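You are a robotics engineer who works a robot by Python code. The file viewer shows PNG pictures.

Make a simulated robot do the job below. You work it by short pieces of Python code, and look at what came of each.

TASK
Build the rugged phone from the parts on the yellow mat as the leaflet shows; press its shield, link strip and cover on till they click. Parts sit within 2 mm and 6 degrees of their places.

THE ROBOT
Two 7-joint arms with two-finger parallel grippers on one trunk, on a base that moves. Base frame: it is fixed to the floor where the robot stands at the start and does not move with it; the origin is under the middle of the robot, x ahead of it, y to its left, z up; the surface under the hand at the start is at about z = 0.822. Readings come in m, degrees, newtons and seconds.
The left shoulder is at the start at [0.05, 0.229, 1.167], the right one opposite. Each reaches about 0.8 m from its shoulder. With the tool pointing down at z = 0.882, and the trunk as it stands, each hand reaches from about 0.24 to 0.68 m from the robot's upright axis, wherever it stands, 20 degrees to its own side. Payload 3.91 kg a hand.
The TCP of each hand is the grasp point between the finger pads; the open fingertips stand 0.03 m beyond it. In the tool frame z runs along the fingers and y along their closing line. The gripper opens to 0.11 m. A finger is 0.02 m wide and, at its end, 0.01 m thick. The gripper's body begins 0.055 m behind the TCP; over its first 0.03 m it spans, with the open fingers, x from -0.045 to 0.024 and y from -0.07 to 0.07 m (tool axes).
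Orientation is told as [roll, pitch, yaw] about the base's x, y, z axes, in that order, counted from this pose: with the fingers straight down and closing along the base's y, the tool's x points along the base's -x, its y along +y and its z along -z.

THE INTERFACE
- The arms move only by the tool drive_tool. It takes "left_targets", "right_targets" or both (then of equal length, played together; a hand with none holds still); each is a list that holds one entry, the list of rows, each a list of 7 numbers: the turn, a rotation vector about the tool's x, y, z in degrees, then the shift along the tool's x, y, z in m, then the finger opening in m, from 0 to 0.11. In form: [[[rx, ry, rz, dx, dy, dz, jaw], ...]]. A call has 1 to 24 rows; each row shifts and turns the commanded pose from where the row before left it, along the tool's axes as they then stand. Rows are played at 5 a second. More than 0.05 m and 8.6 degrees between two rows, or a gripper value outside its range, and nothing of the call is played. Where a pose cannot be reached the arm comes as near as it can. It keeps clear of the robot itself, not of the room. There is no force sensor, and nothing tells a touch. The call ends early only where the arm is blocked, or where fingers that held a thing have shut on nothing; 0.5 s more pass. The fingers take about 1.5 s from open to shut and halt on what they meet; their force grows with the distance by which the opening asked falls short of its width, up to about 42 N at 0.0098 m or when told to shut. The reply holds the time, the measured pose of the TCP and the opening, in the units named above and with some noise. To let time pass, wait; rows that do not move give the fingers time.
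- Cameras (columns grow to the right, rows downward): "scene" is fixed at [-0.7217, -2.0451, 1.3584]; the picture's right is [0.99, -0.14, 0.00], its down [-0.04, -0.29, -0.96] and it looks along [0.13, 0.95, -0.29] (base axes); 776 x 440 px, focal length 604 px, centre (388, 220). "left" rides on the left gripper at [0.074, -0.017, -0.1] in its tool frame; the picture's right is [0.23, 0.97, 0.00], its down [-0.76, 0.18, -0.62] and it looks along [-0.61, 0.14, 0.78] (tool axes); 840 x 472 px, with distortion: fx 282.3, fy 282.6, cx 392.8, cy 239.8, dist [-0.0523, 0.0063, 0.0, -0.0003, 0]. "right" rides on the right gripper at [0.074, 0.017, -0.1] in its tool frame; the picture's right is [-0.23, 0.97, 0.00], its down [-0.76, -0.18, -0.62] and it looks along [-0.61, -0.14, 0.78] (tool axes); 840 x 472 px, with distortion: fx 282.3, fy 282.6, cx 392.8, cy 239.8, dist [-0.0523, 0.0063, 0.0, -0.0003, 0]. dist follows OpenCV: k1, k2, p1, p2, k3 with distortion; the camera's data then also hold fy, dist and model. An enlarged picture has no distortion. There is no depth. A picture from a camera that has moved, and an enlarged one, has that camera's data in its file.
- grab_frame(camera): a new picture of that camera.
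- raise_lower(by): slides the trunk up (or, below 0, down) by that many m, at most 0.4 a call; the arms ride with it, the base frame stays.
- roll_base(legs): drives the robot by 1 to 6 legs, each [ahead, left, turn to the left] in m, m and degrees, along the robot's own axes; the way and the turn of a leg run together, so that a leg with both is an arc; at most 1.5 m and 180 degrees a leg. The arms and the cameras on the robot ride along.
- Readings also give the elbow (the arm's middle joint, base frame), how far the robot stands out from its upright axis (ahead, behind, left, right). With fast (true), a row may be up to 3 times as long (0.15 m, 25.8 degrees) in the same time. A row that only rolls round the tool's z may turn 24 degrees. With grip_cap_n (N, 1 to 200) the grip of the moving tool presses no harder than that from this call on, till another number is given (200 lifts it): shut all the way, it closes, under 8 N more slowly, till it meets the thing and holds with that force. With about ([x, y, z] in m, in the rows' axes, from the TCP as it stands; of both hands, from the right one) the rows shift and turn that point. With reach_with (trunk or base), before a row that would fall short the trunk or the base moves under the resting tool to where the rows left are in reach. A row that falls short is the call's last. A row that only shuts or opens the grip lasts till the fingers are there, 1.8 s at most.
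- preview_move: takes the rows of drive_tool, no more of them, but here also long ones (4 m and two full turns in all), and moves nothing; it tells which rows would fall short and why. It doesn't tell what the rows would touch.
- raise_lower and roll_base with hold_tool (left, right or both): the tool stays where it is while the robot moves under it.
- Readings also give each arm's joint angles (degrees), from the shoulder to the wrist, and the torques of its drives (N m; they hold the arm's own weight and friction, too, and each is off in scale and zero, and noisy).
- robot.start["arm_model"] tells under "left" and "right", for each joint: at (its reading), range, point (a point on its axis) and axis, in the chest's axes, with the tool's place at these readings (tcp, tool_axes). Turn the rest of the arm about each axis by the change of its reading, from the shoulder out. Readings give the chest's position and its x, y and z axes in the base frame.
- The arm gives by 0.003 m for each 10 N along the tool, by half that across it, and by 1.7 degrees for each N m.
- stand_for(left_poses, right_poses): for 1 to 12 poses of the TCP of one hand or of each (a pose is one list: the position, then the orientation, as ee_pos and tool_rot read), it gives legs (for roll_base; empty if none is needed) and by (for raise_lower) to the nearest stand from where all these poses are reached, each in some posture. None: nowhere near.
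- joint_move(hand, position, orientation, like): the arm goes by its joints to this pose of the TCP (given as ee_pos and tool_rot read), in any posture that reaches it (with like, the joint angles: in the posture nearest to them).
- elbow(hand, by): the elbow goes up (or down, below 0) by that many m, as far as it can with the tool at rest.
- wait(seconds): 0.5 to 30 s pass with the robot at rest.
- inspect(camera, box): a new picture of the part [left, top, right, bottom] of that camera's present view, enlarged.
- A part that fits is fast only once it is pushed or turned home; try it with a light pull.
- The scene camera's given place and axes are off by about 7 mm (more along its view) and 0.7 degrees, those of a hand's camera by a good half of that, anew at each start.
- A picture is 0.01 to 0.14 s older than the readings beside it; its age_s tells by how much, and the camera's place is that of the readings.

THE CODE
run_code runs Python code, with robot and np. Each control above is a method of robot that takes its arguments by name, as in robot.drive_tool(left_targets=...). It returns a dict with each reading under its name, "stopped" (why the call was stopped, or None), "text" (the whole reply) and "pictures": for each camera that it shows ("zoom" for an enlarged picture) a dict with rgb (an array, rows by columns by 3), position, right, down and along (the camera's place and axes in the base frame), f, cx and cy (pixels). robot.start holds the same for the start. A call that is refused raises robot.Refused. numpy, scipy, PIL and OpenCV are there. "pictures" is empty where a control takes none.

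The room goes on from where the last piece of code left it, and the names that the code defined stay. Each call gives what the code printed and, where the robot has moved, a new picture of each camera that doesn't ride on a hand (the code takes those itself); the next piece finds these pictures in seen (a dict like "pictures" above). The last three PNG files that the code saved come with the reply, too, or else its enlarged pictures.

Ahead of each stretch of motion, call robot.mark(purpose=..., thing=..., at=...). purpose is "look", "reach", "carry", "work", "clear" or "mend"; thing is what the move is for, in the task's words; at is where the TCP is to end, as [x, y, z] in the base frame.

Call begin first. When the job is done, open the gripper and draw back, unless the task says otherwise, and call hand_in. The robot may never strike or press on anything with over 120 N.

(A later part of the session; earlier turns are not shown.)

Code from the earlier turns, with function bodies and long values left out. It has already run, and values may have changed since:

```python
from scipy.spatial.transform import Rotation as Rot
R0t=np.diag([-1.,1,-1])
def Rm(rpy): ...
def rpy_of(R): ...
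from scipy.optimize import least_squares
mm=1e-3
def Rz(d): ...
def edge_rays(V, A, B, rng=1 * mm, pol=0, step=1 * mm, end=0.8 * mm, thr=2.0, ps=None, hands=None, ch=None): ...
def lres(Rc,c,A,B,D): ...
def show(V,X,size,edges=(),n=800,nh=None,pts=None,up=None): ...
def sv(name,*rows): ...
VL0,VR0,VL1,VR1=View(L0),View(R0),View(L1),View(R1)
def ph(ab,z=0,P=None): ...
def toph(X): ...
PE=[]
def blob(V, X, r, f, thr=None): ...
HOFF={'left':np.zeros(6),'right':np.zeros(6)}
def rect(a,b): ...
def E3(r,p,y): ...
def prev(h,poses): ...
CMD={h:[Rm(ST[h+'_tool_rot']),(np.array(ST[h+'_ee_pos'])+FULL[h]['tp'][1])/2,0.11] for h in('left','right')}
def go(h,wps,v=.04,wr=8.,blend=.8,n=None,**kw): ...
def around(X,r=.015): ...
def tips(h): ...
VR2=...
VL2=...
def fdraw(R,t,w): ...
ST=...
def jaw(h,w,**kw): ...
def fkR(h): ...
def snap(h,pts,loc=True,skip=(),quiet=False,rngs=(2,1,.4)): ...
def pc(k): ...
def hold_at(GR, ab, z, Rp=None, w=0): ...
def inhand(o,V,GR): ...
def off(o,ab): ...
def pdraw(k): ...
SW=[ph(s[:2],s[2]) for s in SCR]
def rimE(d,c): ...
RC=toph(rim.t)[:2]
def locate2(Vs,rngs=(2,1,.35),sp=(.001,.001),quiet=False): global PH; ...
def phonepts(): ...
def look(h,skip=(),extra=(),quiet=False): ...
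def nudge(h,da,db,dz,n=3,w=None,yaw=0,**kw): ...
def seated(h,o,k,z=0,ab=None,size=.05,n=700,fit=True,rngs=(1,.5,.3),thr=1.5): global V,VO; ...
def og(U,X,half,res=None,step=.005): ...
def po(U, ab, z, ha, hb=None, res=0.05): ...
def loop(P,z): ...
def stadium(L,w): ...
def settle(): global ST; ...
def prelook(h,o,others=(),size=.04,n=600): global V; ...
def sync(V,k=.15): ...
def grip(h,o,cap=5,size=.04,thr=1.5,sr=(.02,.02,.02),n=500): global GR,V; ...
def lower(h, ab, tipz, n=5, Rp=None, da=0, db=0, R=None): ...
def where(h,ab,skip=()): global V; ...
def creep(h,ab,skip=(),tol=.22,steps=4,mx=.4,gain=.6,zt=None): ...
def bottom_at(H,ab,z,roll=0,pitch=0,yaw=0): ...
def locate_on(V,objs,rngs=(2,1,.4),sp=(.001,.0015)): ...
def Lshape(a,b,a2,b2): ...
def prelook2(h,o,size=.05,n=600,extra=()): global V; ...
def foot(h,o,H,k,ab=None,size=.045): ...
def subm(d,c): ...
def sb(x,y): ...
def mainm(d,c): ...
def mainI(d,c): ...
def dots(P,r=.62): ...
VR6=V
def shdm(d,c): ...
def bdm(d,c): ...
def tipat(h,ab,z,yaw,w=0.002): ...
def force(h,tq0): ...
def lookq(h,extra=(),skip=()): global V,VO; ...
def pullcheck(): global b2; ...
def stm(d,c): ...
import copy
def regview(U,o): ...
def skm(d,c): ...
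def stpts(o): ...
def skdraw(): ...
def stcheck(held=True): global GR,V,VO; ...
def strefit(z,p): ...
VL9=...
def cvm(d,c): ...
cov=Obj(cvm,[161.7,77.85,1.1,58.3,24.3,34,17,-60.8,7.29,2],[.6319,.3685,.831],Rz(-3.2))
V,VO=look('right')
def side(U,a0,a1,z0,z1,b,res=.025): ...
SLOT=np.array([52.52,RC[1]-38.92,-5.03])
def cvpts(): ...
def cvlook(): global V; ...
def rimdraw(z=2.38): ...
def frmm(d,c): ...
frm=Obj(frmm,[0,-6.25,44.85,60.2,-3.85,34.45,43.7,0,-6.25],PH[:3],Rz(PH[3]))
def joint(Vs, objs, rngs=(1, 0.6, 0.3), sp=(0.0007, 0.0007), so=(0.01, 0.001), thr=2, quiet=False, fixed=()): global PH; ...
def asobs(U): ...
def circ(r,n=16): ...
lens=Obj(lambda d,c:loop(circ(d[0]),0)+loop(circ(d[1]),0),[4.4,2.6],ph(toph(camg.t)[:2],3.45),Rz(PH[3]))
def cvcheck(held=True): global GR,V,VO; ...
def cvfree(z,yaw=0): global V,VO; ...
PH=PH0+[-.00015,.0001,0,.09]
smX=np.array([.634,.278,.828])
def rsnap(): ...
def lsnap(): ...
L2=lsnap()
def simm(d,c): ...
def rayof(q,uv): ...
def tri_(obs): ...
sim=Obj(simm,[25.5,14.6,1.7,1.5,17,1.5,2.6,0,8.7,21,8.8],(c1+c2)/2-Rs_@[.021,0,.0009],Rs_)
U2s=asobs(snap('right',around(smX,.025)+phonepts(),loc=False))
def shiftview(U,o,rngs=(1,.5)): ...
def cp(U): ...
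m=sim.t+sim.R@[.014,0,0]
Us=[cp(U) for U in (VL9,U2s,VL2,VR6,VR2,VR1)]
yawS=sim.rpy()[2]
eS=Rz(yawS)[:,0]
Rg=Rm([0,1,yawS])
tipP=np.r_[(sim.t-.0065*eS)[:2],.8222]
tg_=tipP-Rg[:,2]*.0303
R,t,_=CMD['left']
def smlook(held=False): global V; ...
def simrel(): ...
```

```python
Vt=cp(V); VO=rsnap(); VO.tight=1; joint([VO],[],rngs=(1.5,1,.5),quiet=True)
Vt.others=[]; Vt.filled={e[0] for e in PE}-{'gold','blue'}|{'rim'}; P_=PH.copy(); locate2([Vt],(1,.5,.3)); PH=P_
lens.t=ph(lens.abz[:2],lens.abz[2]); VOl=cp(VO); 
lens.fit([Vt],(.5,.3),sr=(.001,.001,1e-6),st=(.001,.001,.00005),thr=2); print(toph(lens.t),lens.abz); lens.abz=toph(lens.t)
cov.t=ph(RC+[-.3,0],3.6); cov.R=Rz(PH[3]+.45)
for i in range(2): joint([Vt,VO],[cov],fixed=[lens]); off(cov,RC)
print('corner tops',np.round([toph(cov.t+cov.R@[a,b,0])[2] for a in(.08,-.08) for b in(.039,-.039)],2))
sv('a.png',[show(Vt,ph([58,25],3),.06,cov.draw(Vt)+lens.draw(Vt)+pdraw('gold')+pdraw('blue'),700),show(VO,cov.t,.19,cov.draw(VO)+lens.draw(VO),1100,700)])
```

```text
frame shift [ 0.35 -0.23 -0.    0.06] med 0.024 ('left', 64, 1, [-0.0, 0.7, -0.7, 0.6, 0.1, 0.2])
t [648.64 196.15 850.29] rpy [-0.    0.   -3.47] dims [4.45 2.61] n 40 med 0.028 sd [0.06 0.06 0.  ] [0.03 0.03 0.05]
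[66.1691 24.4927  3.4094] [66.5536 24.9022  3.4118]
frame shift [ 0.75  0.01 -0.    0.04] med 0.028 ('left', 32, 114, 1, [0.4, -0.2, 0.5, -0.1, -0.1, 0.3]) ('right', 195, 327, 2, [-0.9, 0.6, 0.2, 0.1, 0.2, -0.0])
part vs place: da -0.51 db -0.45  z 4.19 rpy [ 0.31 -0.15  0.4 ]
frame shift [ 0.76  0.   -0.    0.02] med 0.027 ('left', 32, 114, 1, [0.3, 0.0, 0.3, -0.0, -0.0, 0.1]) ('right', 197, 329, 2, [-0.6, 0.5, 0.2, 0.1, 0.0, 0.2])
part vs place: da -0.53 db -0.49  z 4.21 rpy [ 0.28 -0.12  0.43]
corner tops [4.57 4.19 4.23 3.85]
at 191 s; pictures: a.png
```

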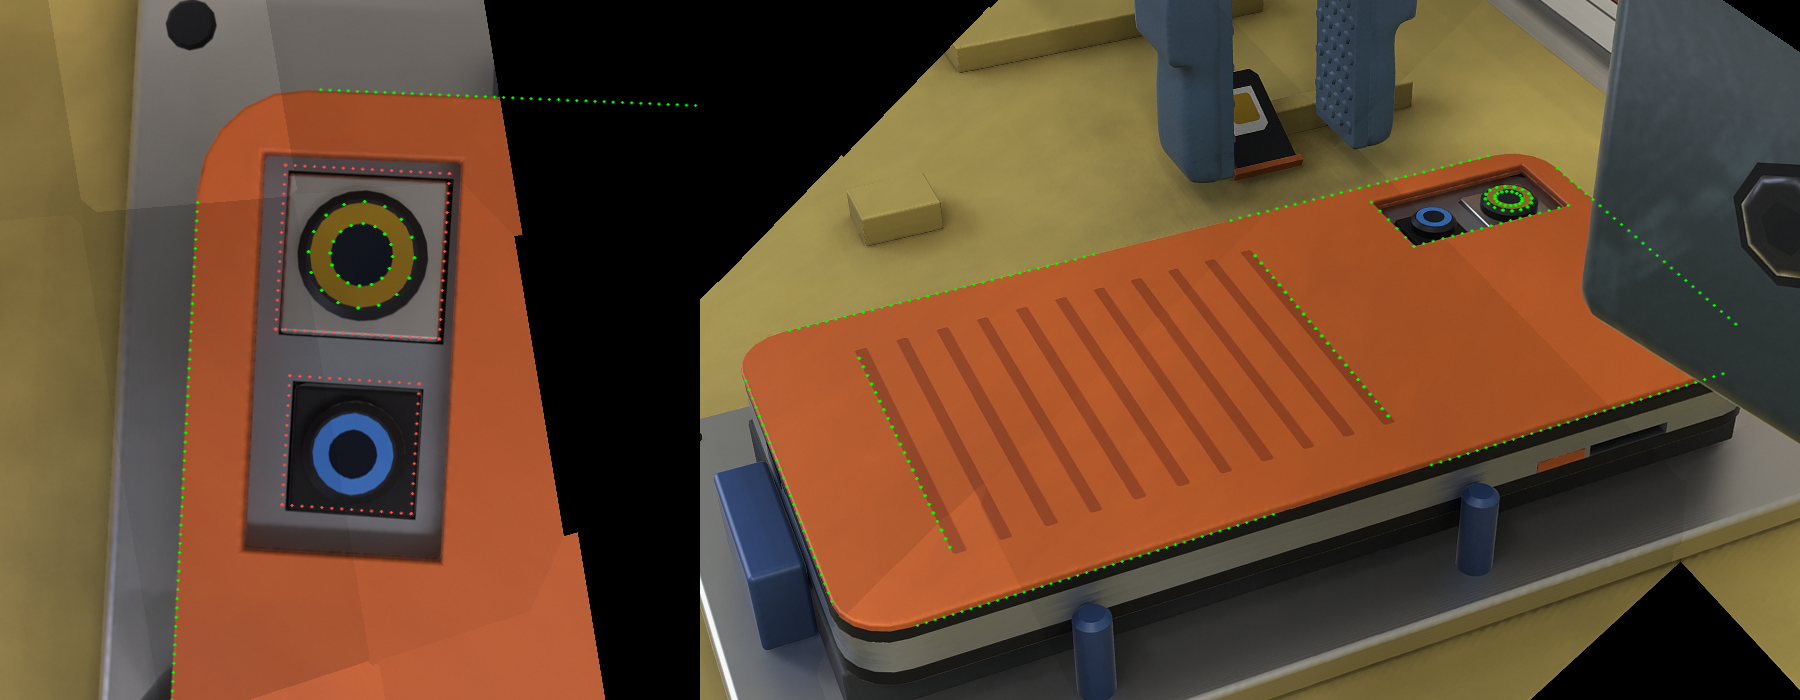

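```python
def rsnap(ex=()): return asobs(snap('right',tips('left')+phonepts()+sum([around(s,.008) for s in SW],[])+list(ex),loc=False))
VO=rsnap(); VO.tight=.7
Vt=cp(V); Vt.others=[]; Vt.filled={e[0] for e in PE}-{'gold','blue'}|{'rim'}
for i in range(2): locate2([Vt],(1,.5,.3))
lens.t=ph([66.55,24.76],3.41); lens.fit([Vt],(.5,.3),sr=(.001,.001,1e-6),st=(.001,.001,.00005),thr=2); lens.abz=toph(lens.t); print(lens.abz)
cov.t=ph(RC+[-.3,0],3.6); cov.R=Rz(PH[3]+.45); cov.fit([Vt],(1,.5,.3),sr=(.001,.001,.01),st=(.001,.001,.0003),thr=2); off(cov,RC)
for i in range(3): joint([Vt,VO],[cov],fixed=[lens]); off(cov,RC)
print('corner tops',np.round([toph(cov.t+cov.R@[a,b,0])[2] for a in(.08,-.08) for b in(.039,-.039)],2), VO.d*1000,[j for j,_ in VO.sc])
sv('a.png',[show(Vt,ph([58,25],3),.06,cov.draw(Vt)+lens.draw(Vt)+pdraw('gold')+pdraw('blue'),700),show(VO,ph([58,25],3),.06,cov.draw(VO)+lens.draw(VO)+pdraw('gold'),700)],[show(VO,s,.012,[(s-[.001,0,0],s+[.001,0,0]),(s-[0,.001,0],s+[0,.001,0])],350) for s in SW[1:3]]+[show(VO,ph(SLOT[:2],-2),.04,frm.draw(VO)+cov.draw(VO),700,350)])
```

```text
frame shift [ 0.34 -0.22 -0.    0.04] med 0.023 ('left', 64, 1, [-0.0, 0.7, -0.7, 0.6, 0.1, 0.2])
frame shift [ 0.32 -0.25 -0.    0.06] med 0.025 ('left', 64, 1, [0.0, 0.6, -0.7, 0.6, 0.0, 0.2])
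t [648.61 196.14 850.29] rpy [-0.    0.   -3.49] dims [4.45 2.61] n 40 med 0.028 sd [0.06 0.06 0.  ] [0.03 0.03 0.05]
[66.6116 24.7842  3.408 ]
t [580.24 175.12 850.7 ] rpy [ 0.   -0.04 -3.03] dims [161.71  77.9    0.84  58.39  24.94  33.99  16.97 -61.9    7.5    0.  ] n 98 med 0.014 sd [0.05 0.04 0.03] [0.03 0.02 0.06]
part vs place: da -0.09 db 0.04  z 3.82 rpy [ 0.   -0.04  0.43]
frame shift [ 0.13 -0.16 -0.   -0.02] med 0.017 ('left', 32, 114, 1, [0.2, 0.2, 0.7, -0.2, -0.0, -0.1]) ('right', 206, 338, 2, [-1.1, 0.4, -0.9, 0.1, 0.1, -0.2])
part vs place: da 0.03 db -0.18  z 3.82 rpy [ 0.17 -0.07  0.5 ]
frame shift [ 0.12 -0.15 -0.   -0.03] med 0.017 ('left', 32, 114, 1, [0.1, 0.2, 0.3, -0.0, -0.0, 0.0]) ('right', 209, 341, 2, [-0.5, 0.1, -0.1, -0.0, 0.1, 0.1])
part vs place: da 0.03 db -0.21  z 3.83 rpy [ 0.15 -0.05  0.52]
frame shift [ 0.12 -0.15 -0.   -0.03] med 0.017 ('left', 32, 114, 1, [0.1, 0.2, 0.2, -0.0, -0.0, 0.0]) ('right', 209, 341, 2, [-0.2, 0.1, 0.0, 0.0, 0.0, 0.0])
part vs place: da 0.02 db -0.22  z 3.83 rpy [ 0.14 -0.04  0.53]
corner tops [3.98 3.8  3.87 3.68] [-1.7247  0.5607 -1.0056  0.1013  0.1342 -0.1038] [2, 3]
at 191 s; pictures: a.png
```

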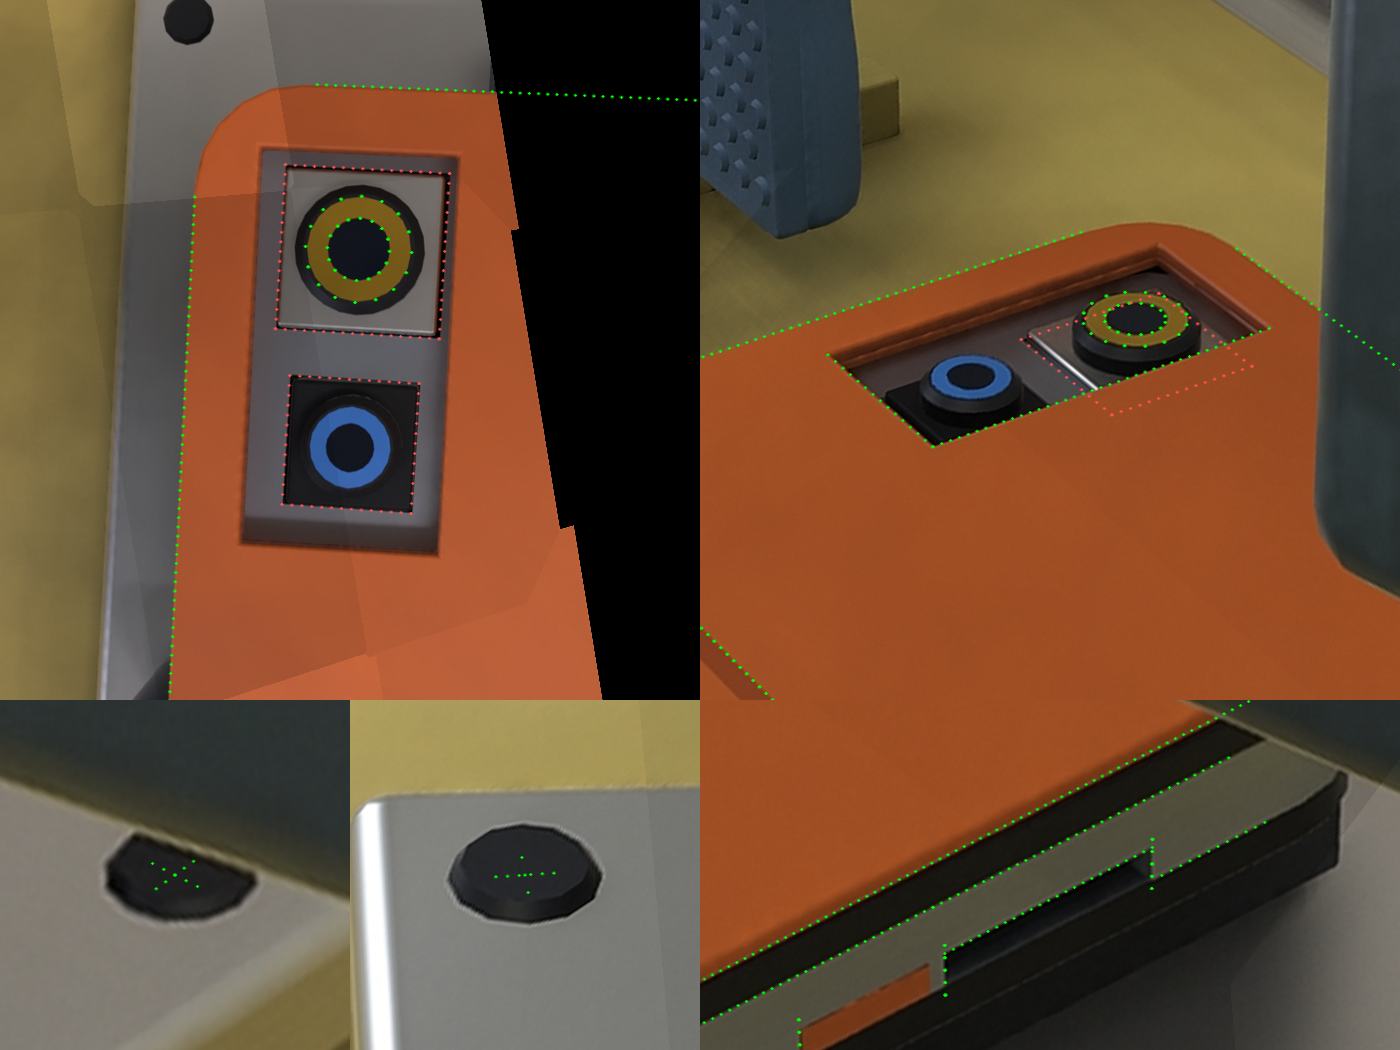

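```python
cov.abz=toph(cov.t); cov.Rp=Rz(PH[3]).T@cov.R; VRo=VO
R,t,w=CMD['left']; tq0=np.array(ST['left_joint torques'])
go('left',[(R,t+[.0002,0,-.0105],.024)],n=4,blend=0); print(force('left',tq0))
smlook()
```

```text
left t 191.8 cmd [633.7 262.6 852. ] [ 0.   1.1 86.4] read-cmd [ 0.7  0.8 -0. ] [0.1, 1.3, 86.6] w 0.0242 q [77.9, 25.9, -95.6, 86.5, 80.3, -77.5, 148.5] tq [12.79, -0.76, 5.23, 0.6, -0.14, 0.31, 0.04] trunk 0.116
[ 1.6984 -1.8097 -3.5683]
on objs n 110 med 0.018 d [ 0.05  0.65 -0.71 -0.15  0.    0.98]
seen-aim [0.03 1.24 0.7 ] [-0.18  0.13  0.38] seen-fk [-0.14  0.29  0.53]
cap face centre: fwd 5.28 left 0.02 above real tips 1.15 rpy [  0.02 -28.23  -0.3 ]
at 192 s; pictures: scene, a.png
```

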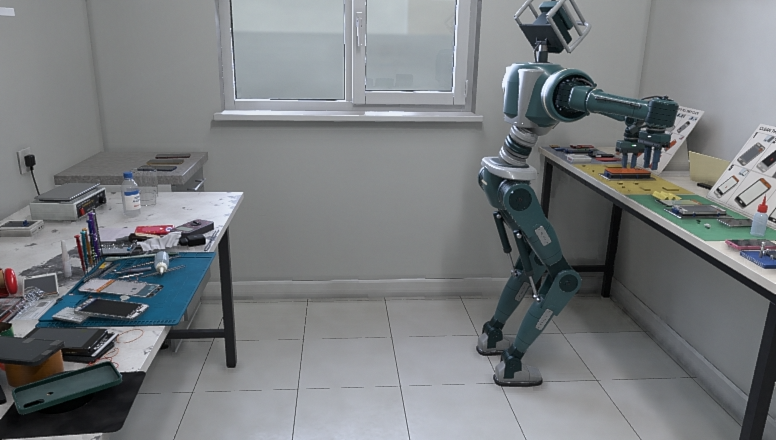

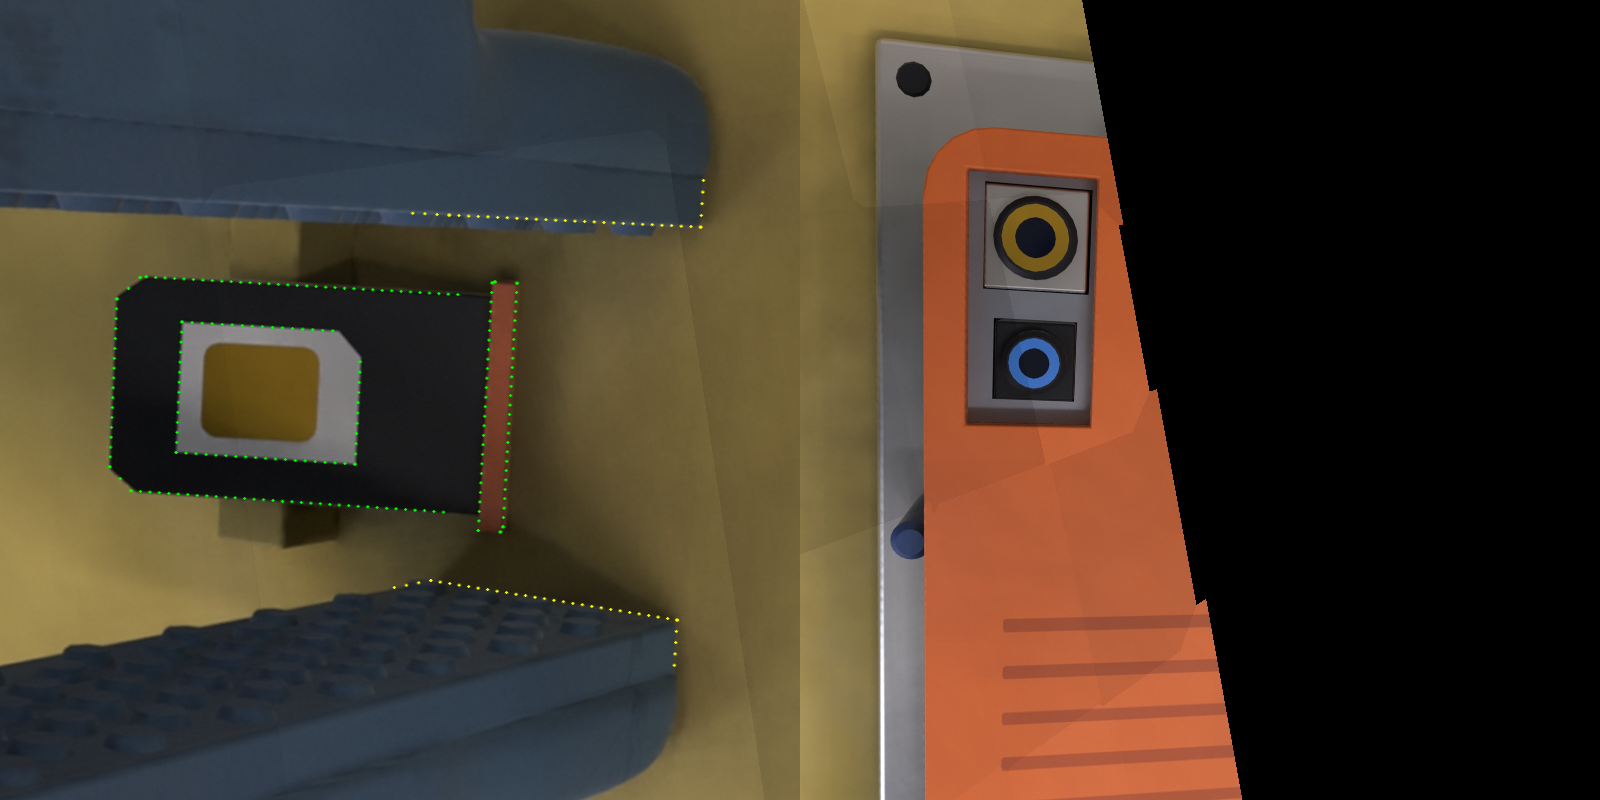

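```python
R,t=V.tool(); T0=(R,t)
jaw('left',0,grip_cap_n=12)
V=snap('left',tips('left')+around(sim.t+sim.R@[.012,0,0],.02),loc=False); V.R,V.t=T0; V.d=np.zeros(6)
sim.fit([V],(.8,.4,.25),sr=(.01,.01,.03),st=(.001,.001,.0001),thr=2,end=.3); GR=simrel(); VG=V
sv('a.png',[show(V,sim.t+sim.R@[.006,0,0],.055,fdraw(R,t,V.w)+sim.draw(V),900)])
```

```text
left t 192.8 cmd [633.7 262.7 852.1] [ 0.   1.1 86.4] read-cmd [ 0.9  0.4 -0.1] [0.0, 1.0, 86.4] w 0.0163 q [77.9, 25.8, -95.6, 86.5, 80.2, -77.7, 148.4] tq [12.73, 0.26, 5.23, 0.91, 0.0, 0.11, 0.08] trunk 0.116
t [633.83 268.5  823.48] rpy [  0.17 -27.31  87.46] dims [25.92 14.84  1.84  1.58 16.87  1.51  2.62  0.25  8.76 21.26  9.05] n 104 med 0.013 sd [0.31 0.52 0.36] [0.05 0.07 0.09]
cap face centre: fwd 5.29 left 0.08 above real tips 1.17 rpy [ -0.01 -28.55   0.81]
at 193 s; pictures: scene, a.png
```

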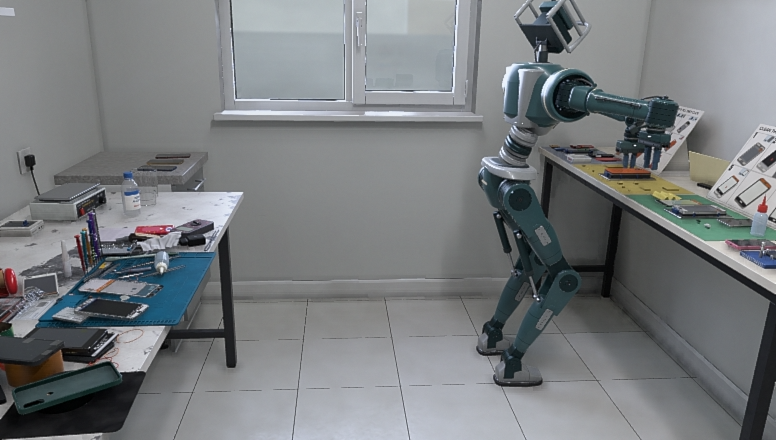

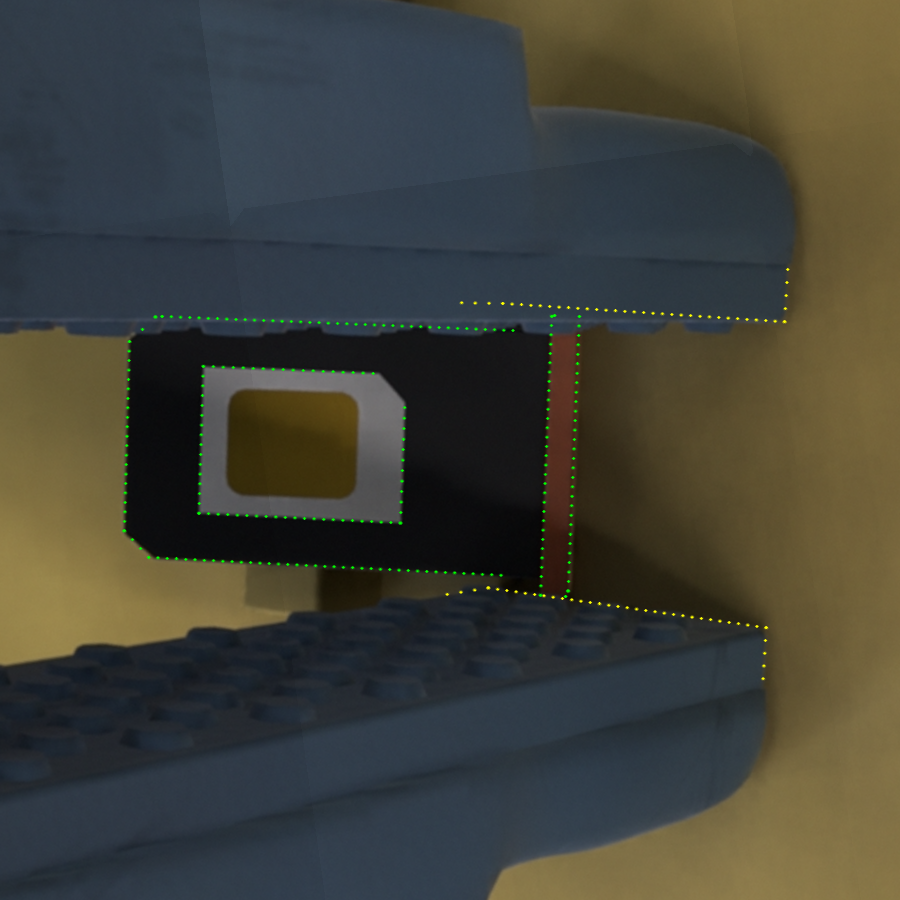

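```python
LS=sim.dims[0]
def tray_at(gap,da=0,dz=0,pitch=0,yaw=0):
    Rp=Rz(90+yaw)@E3(0,pitch,0); o=np.array([SLOT[0]+da,SLOT[1]-gap,SLOT[2]+dz])-Rp@[LS,0,0]
    return hold_at(GR,o[:2],o[2],Rp)
R1,t1,_=tray_at(4); R,t,_=CMD['left']; print(t1,rpy_of(R1))
robot.mark(purpose='carry',thing='SIM tray',at=list(map(float,tray_at(-14)[1])))
go('left',[(R,t+[0,-.001,.012],0,.01),(R,t+[0,-.012,.055],0,.022),(R1,tray_at(14,0,32)[1],0,.028),tray_at(11,0,5)+(.015,),(R1,t1,0,.007)],blend=.5)
def nose(): return toph(sim.t+sim.R@[LS*mm,0,0])-SLOT
def trcheck(thr=1.5):
    global V,VO,GR
    S=ph(SLOT[:2],SLOT[2])
    V=snap('left',tips('left')+around(S,.035)+phonepts()+sum([around(s,.008) for s in SW],[]),loc=False); VO=rsnap(around(S,.04))
    inhand(sim,V,GR); sim.fit([V],(.8,.4,.25),sr=(.02,.02,.03),st=(.0002,.0002,.0001),thr=thr,end=.3,quiet=True); GR=simrel()
    joint([VO],[],fixed=[lens,cov],rngs=(1,.6),quiet=True)
    shiftview(V,cov,(2,1)); joint([V,VO],[],fixed=[lens,cov],rngs=(1,.6,.3),sp=(.0015,.001))
    inhand(sim,V,GR); print('nose vs slot (own camera)',np.round(nose(),2),'rpy',np.round(Rot.from_matrix(Rz(PH[3]+90).T@sim.R).as_euler('xyz',degrees=True),2)); sync(V)
    trshow()
def slotdraw(): 
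    P=[ph([SLOT[0]+a,SLOT[1]],SLOT[2]+z) for a,z in rect(15.4,2.4)]; return [(P[i],P[i-1],(255,60,60)) for i in range(4)]
def gam(q,g=.55): q['rgb']=(255*(q['rgb']/255.)**g).astype(np.uint8); return q
def trshow():
    S=ph(SLOT[:2]+[0,-8],SLOT[2]); R,t=V.tool()
    sv('a.png',[gam(show(V,S,.045,sim.draw(V)+slotdraw(),850,up=(0,1,0))),gam(show(VO,S,.05,sim.draw(VO)+slotdraw()+fdraw(R,t,V.w),850))])
    sv('b.png',[show(V,ph([35,-15]),.17,cov.draw(V)+frm.draw(V,(255,0,255)),900,700,up=(0,1,0))])
trcheck()
```

```text
[0.6291 0.1124 0.87  ] [-0.4304 28.5488 85.5373]
left t 196.3 cmd [629.1 112.4 870. ] [-0.4 28.5 85.5] read-cmd [-0.2  0.5 -1.2] [-0.6, 28.6, 85.3] w 0.0163 q [70.1, 15.4, -85.3, 79.2, 87.2, -61.5, 144.4] tq [13.99, -0.75, 6.14, 2.44, 0.27, 0.32, -0.01] trunk 0.116
cap face centre: fwd 5.29 left 0.09 above real tips 1.17 rpy [  0.22 -28.78   0.77]
frame shift [ 0.09 -0.19 -0.   -0.02] med 0.015 ('left', 120, 120, 1, [0.7, 0.7, 0.3, -0.1, 0.2, -0.2]) ('right', 270, 270, 2, [0.3, -0.2, -0.0, -0.0, -0.0, -0.1])
nose vs slot (own camera) [ 0.41 -2.31 -1.29] rpy [ 0.39 -0.22 -0.14]
seen-aim [ 0.55  1.64 -1.39] [-0.    0.18 -0.1 ] seen-fk [ 0.7   0.47 -1.02]
at 196 s; pictures: scene, a.png, b.png
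```

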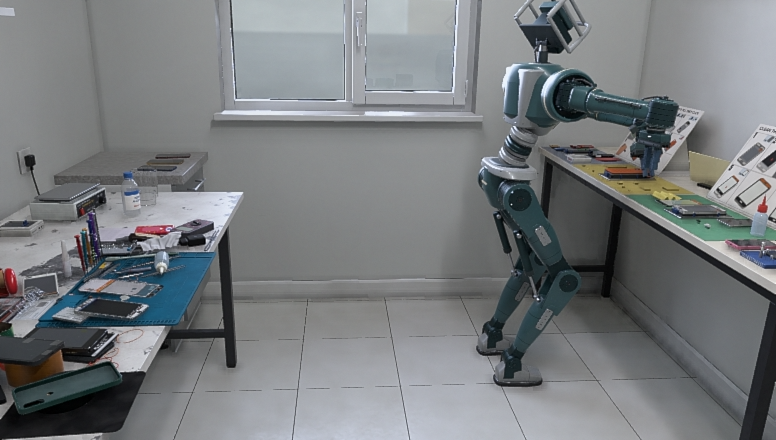

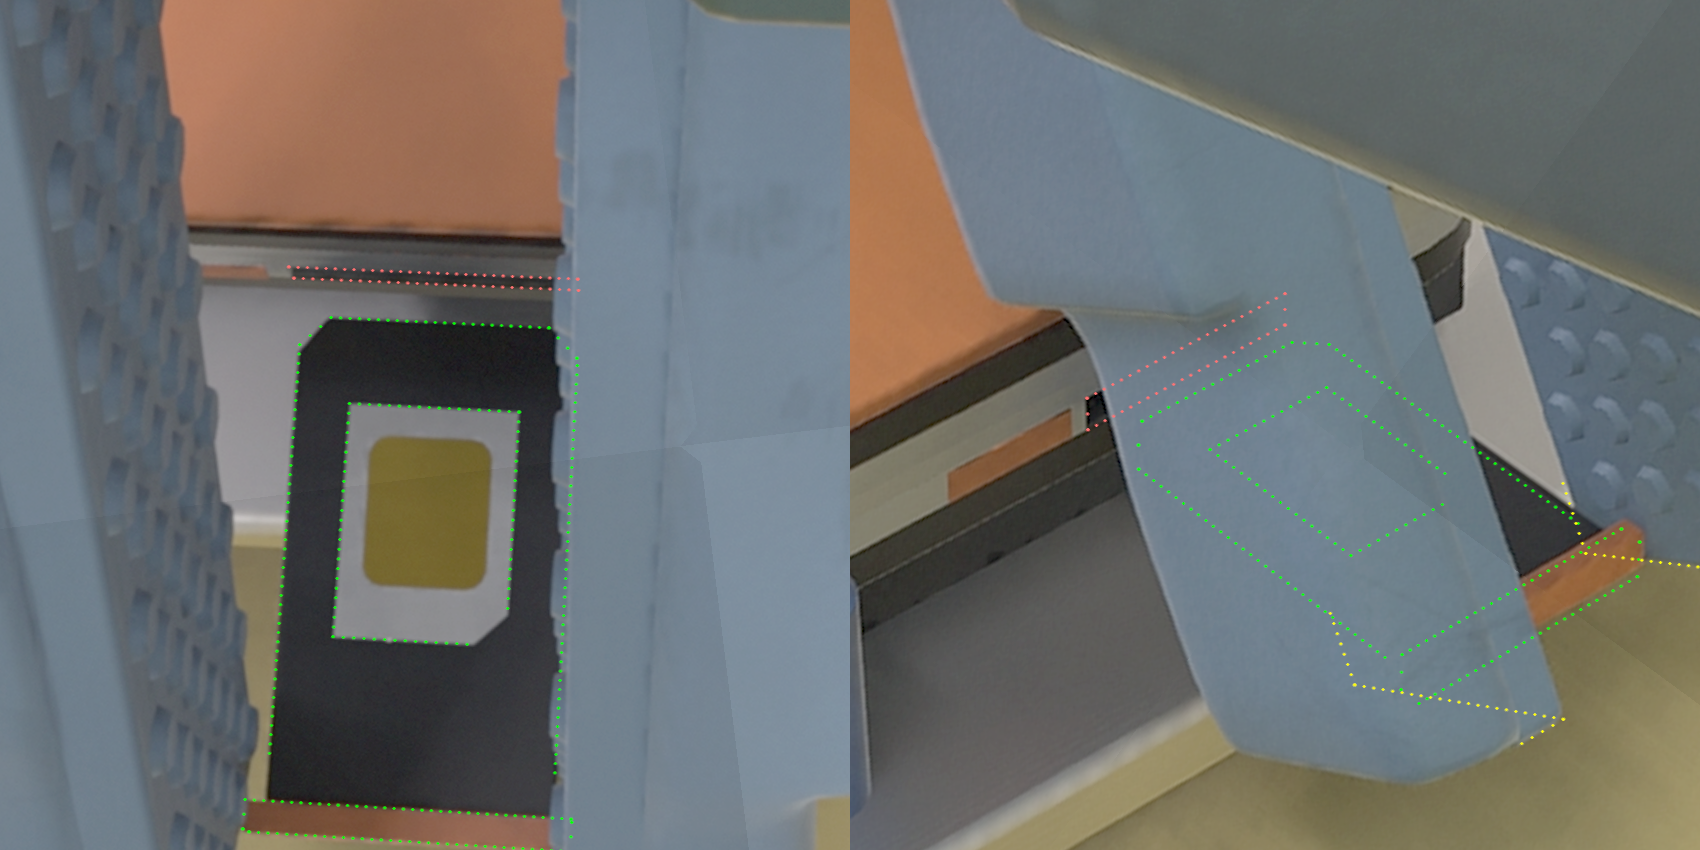

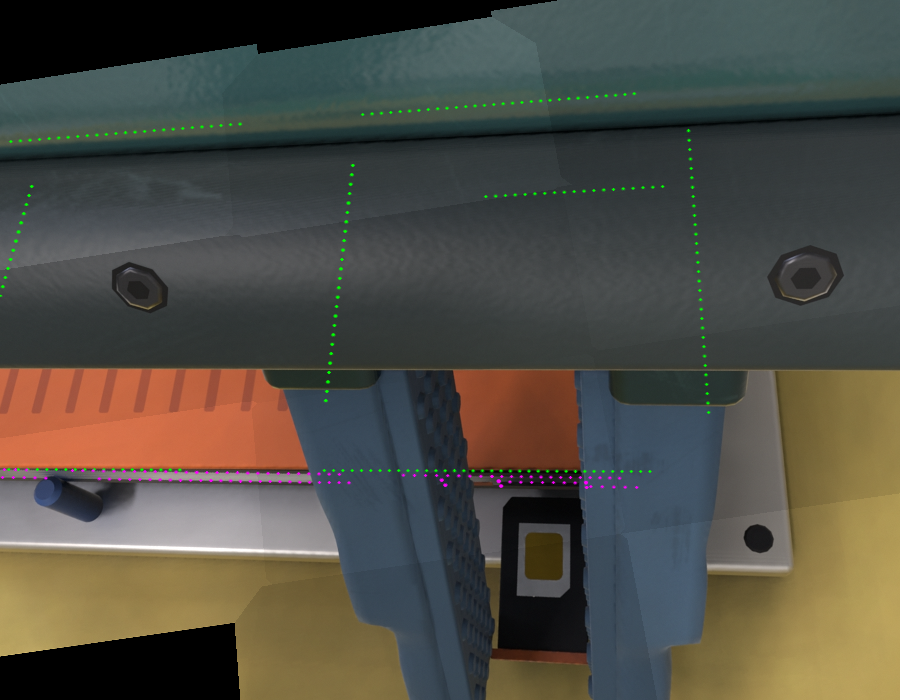

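```python
def trstereo():
    VO.others=[V.tool()+(V.w,)]
    sim.fit([V,VO],(.8,.4,.25),sr=(.003,.003,.003),st=(.001,)*3,thr=1.5,end=.3); print('pts in observer',len(sim.pts[VO]))
    print('nose vs slot (stereo)',np.round(nose(),2),'rpy',np.round(Rot.from_matrix(Rz(PH[3]+90).T@sim.R).as_euler('xyz',degrees=True),2)); trshow()
trstereo()
sv('b.png',[gam(sim.show(VO,.03,700))])
```

```text
t [629.06 104.73 841.15] rpy [ 0.34 -0.06 86.36] dims [25.92 14.84  1.84  1.58 16.87  1.51  2.62  0.25  8.76 21.26  9.05] n 118 med 0.027 sd [0.15 0.17 0.12] [0.03 0.02 0.06]
pts in observer 14
nose vs slot (stereo) [ 0.47 -2.4  -0.67] rpy [ 0.34 -0.06 -0.11]
at 196 s; pictures: a.png, b.png
```

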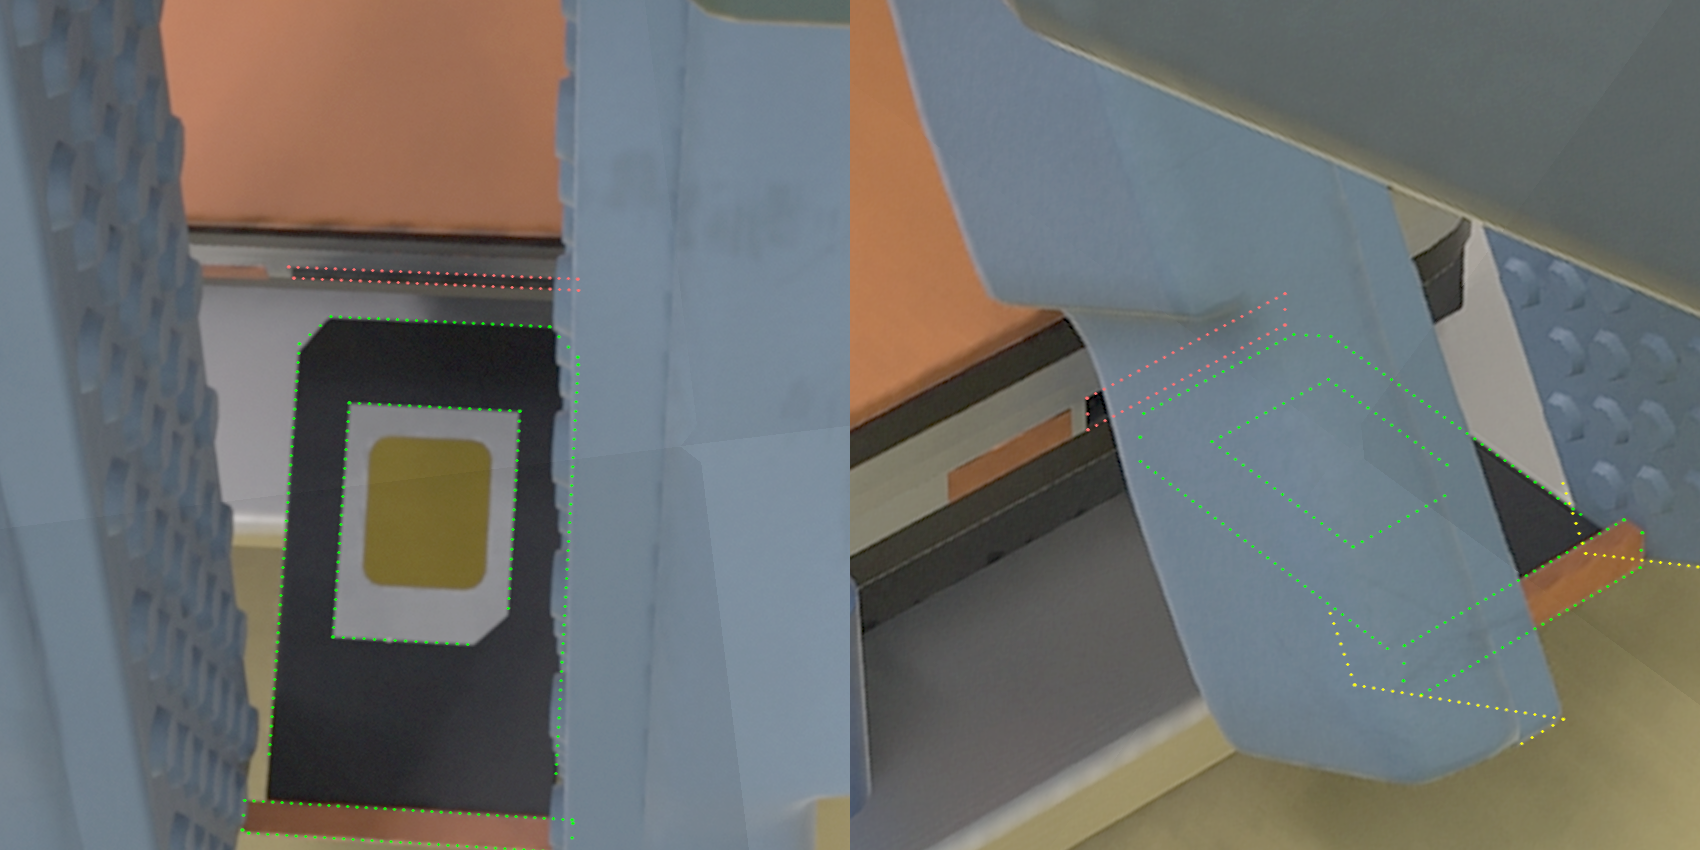

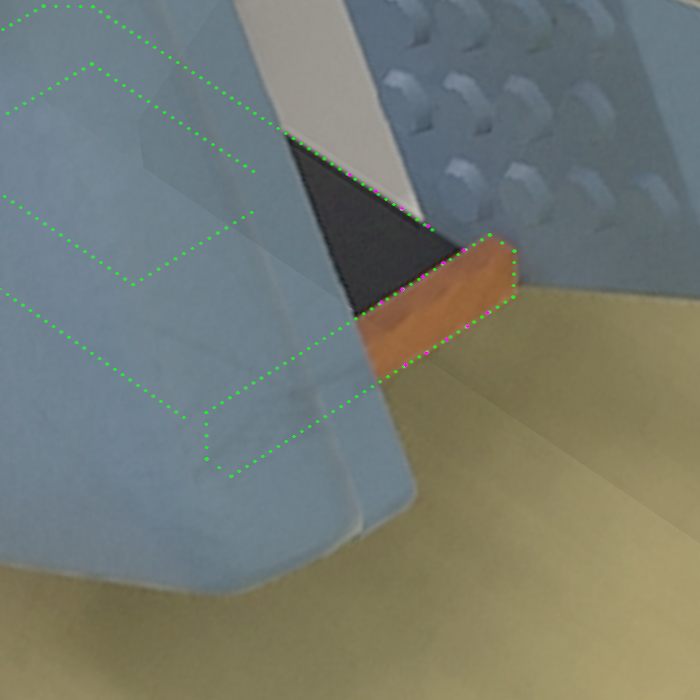

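```python
def dl(da,db,dz): R,t,w=CMD['left']; return (R,t+Rz(PH[3])@np.array([da,db,dz])*mm,w)
tq0=np.array(ST['left_joint torques'])
go('left',[dl(-.45,1,.65)+(.001,),dl(-.45,3.6,.7)+(.001,)],blend=0); print(force('left',tq0))
trcheck(); trstereo()
```

```text
left t 197.3 cmd [629.  116.2 870.5] [-0.4 28.6 85.5] read-cmd [-0.3 -1.3 -0.5] [-0.6, 28.6, 85.3] w 0.0163 q [70.1, 15.8, -85.2, 79.7, 87.1, -61.6, 144.5] tq [14.38, -0.79, 5.95, 2.23, 0.29, 0.35, 0.01] trunk 0.116
[ 0.4858 -0.1323 -0.0403]
cap face centre: fwd 5.29 left 0.11 above real tips 1.16 rpy [  0.59 -28.63   0.75]
frame shift [ 0.09 -0.17 -0.   -0.03] med 0.014 ('left', 25, 25, 1, [0.0, 0.4, 1.0, 0.4, -0.1, 0.4]) ('right', 264, 264, 2, [0.4, -0.2, -0.0, -0.0, 0.0, -0.1])
nose vs slot (own camera) [ 0.24 -0.74  0.1 ] rpy [ 0.61  0.02 -0.11]
seen-aim [ 0.57 -0.5  -0.45] [-0.09  0.02 -0.04] seen-fk [ 1.07  0.14 -0.36]
t [628.95 106.39 842.19] rpy [ 0.6   0.07 86.35] dims [25.92 14.84  1.84  1.58 16.87  1.51  2.62  0.25  8.76 21.26  9.05] n 111 med 0.014 sd [0.16 0.17 0.12] [0.03 0.02 0.06]
pts in observer 13
nose vs slot (stereo) [ 0.26 -0.77  0.31] rpy [ 0.6   0.07 -0.11]
at 197 s; pictures: scene, a.png, b.png
```

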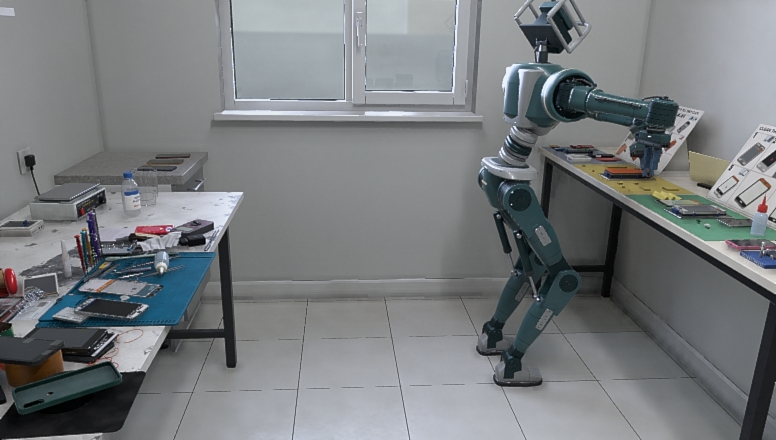

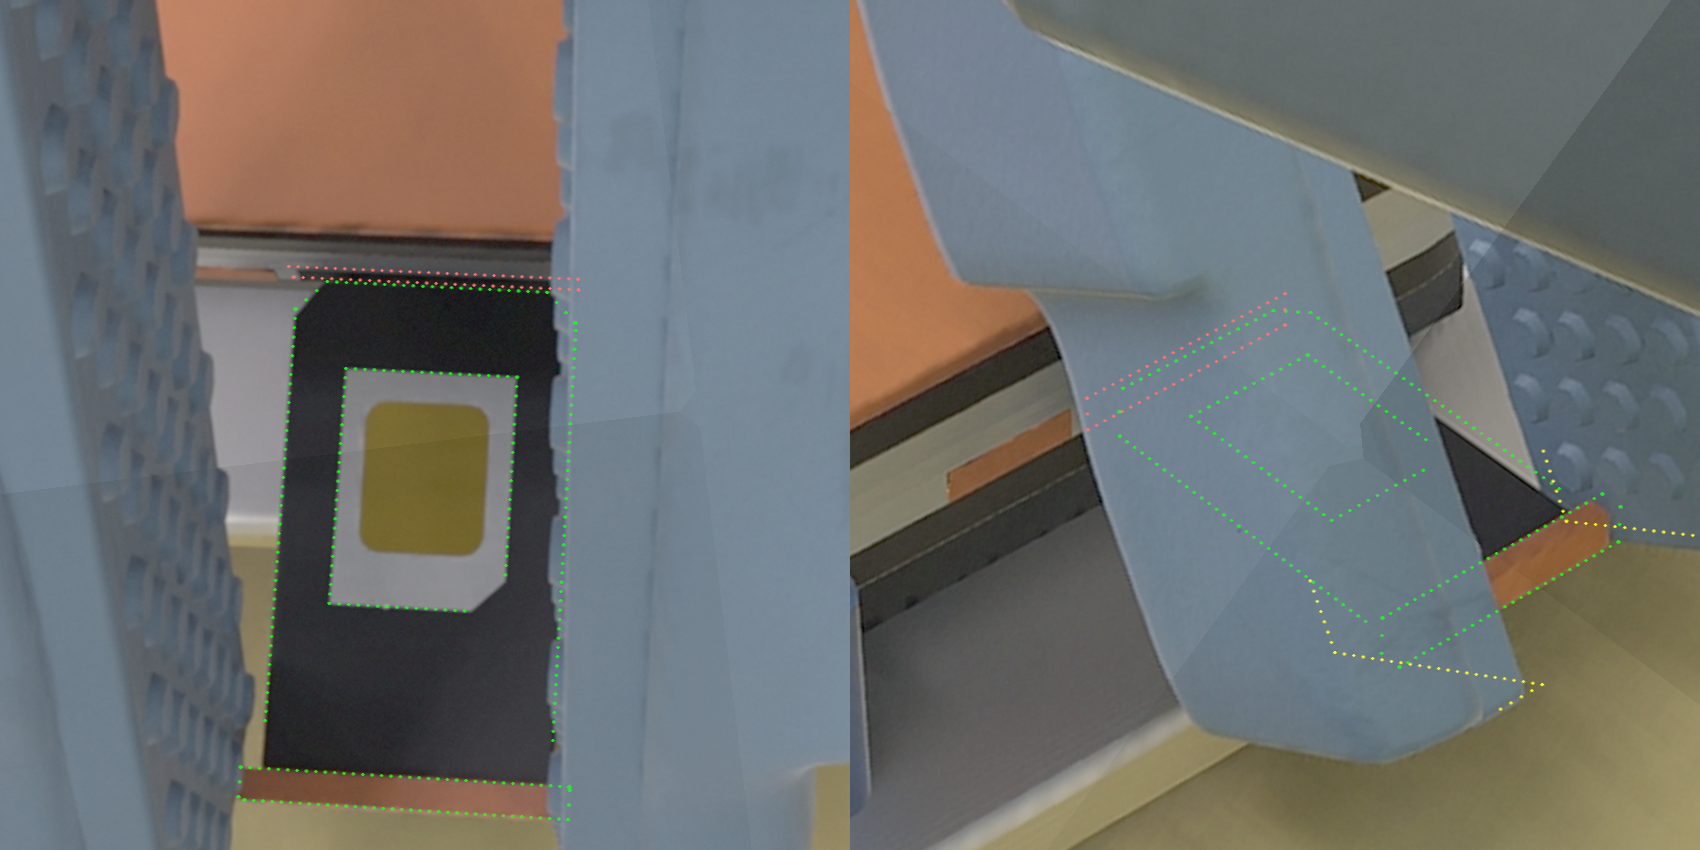

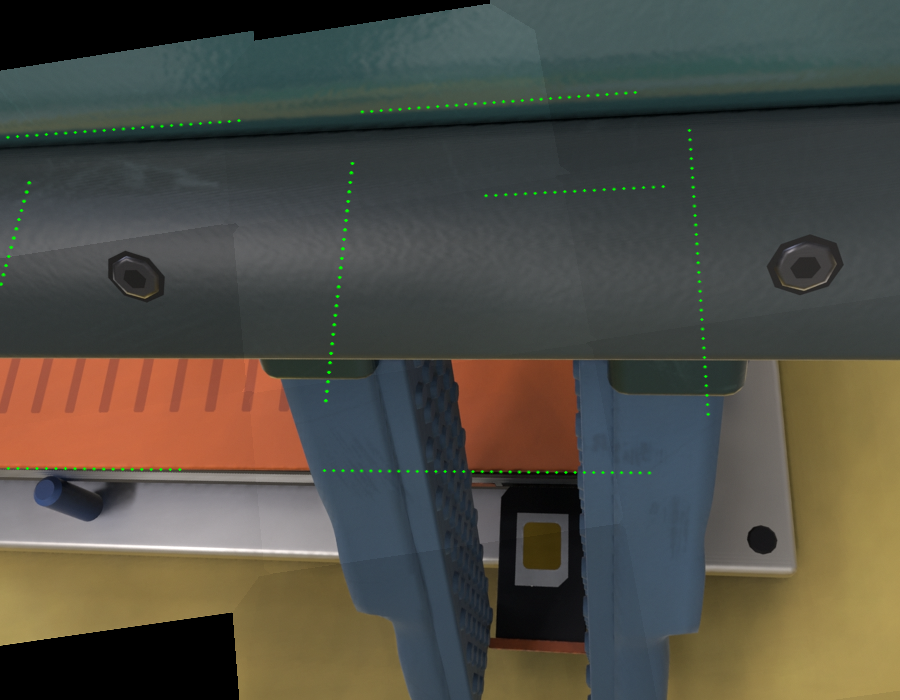

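```python
def frmm(d,c):
    z0,z1,s0,s1,zs,o0,o1,e0,e1=d; A_=np.array; b=SLOT[1]; E=[]
    k=(b-c[1])/max(c[2],1); vr=k>.08
    for x0,x1 in((-68,-48),(-38,-12),(-12,16),(28,44),(44,66)): E.append((A_([x0,b,z0]),A_([x1,b,z0]),vr))
    for x0,x1 in((-68,-48),(-36,-12),(-12,16),(61,69)): E.append((A_([x0,b,z1]),A_([x1,b,z1]),vr))
    for x in(s0,s1,o0): E+=[(A_([x,b,-4.7]),A_([x,b,-5.3]),vr)]*5
    E.append((A_([s0,b,zs]),A_([s1,b,zs]),vr))
    return E
frm.m=frmm
def regL():
    V.d=np.r_[HOFF['left'][:3],0,0,0]; S=SW[1]; e=blob(V,S,2.6*mm,lambda im:-im.mean(-1))
    if e is not None: Rc,c_=V.cam(); y=Rc@(S-c_); V.d[3:]+=Rc.T@(y-e*(y@e))
    joint([V,VO],[],rngs=(.6,.4,.25),sp=(.001,.001)); joint([V,VO],[],rngs=(.4,.25),sp=(.001,.001))
    inhand(sim,V,GR); print('nose vs slot (own camera)',np.round(nose(),2))
regL(); trstereo()
```

```text
frame shift [ 0.06 -0.17 -0.   -0.01] med 0.012 ('left', 94, 94, 1, [0.3, -0.0, 0.0, 0.4, 0.2, -0.2]) ('right', 88, 88, 2, [-0.0, 0.0, 0.0, 0.0, -0.0, 0.0])
frame shift [ 0.05 -0.16 -0.   -0.01] med 0.011 ('left', 94, 94, 1, [0.3, 0.0, 0.1, -0.0, 0.0, -0.0]) ('right', 88, 88, 2, [-0.0, 0.0, 0.0, 0.0, 0.0, 0.0])
nose vs slot (own camera) [-0.25 -0.52 -0.27]
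t [628.42 106.67 841.86] rpy [ 0.58  0.09 86.3 ] dims [25.92 14.84  1.84  1.58 16.87  1.51  2.62  0.25  8.76 21.26  9.05] n 114 med 0.019 sd [0.16 0.17 0.12] [0.03 0.02 0.06]
pts in observer 15
nose vs slot (stereo) [-0.23 -0.54 -0.03] rpy [ 0.58  0.09 -0.18]
at 197 s; pictures: a.png, b.png
```

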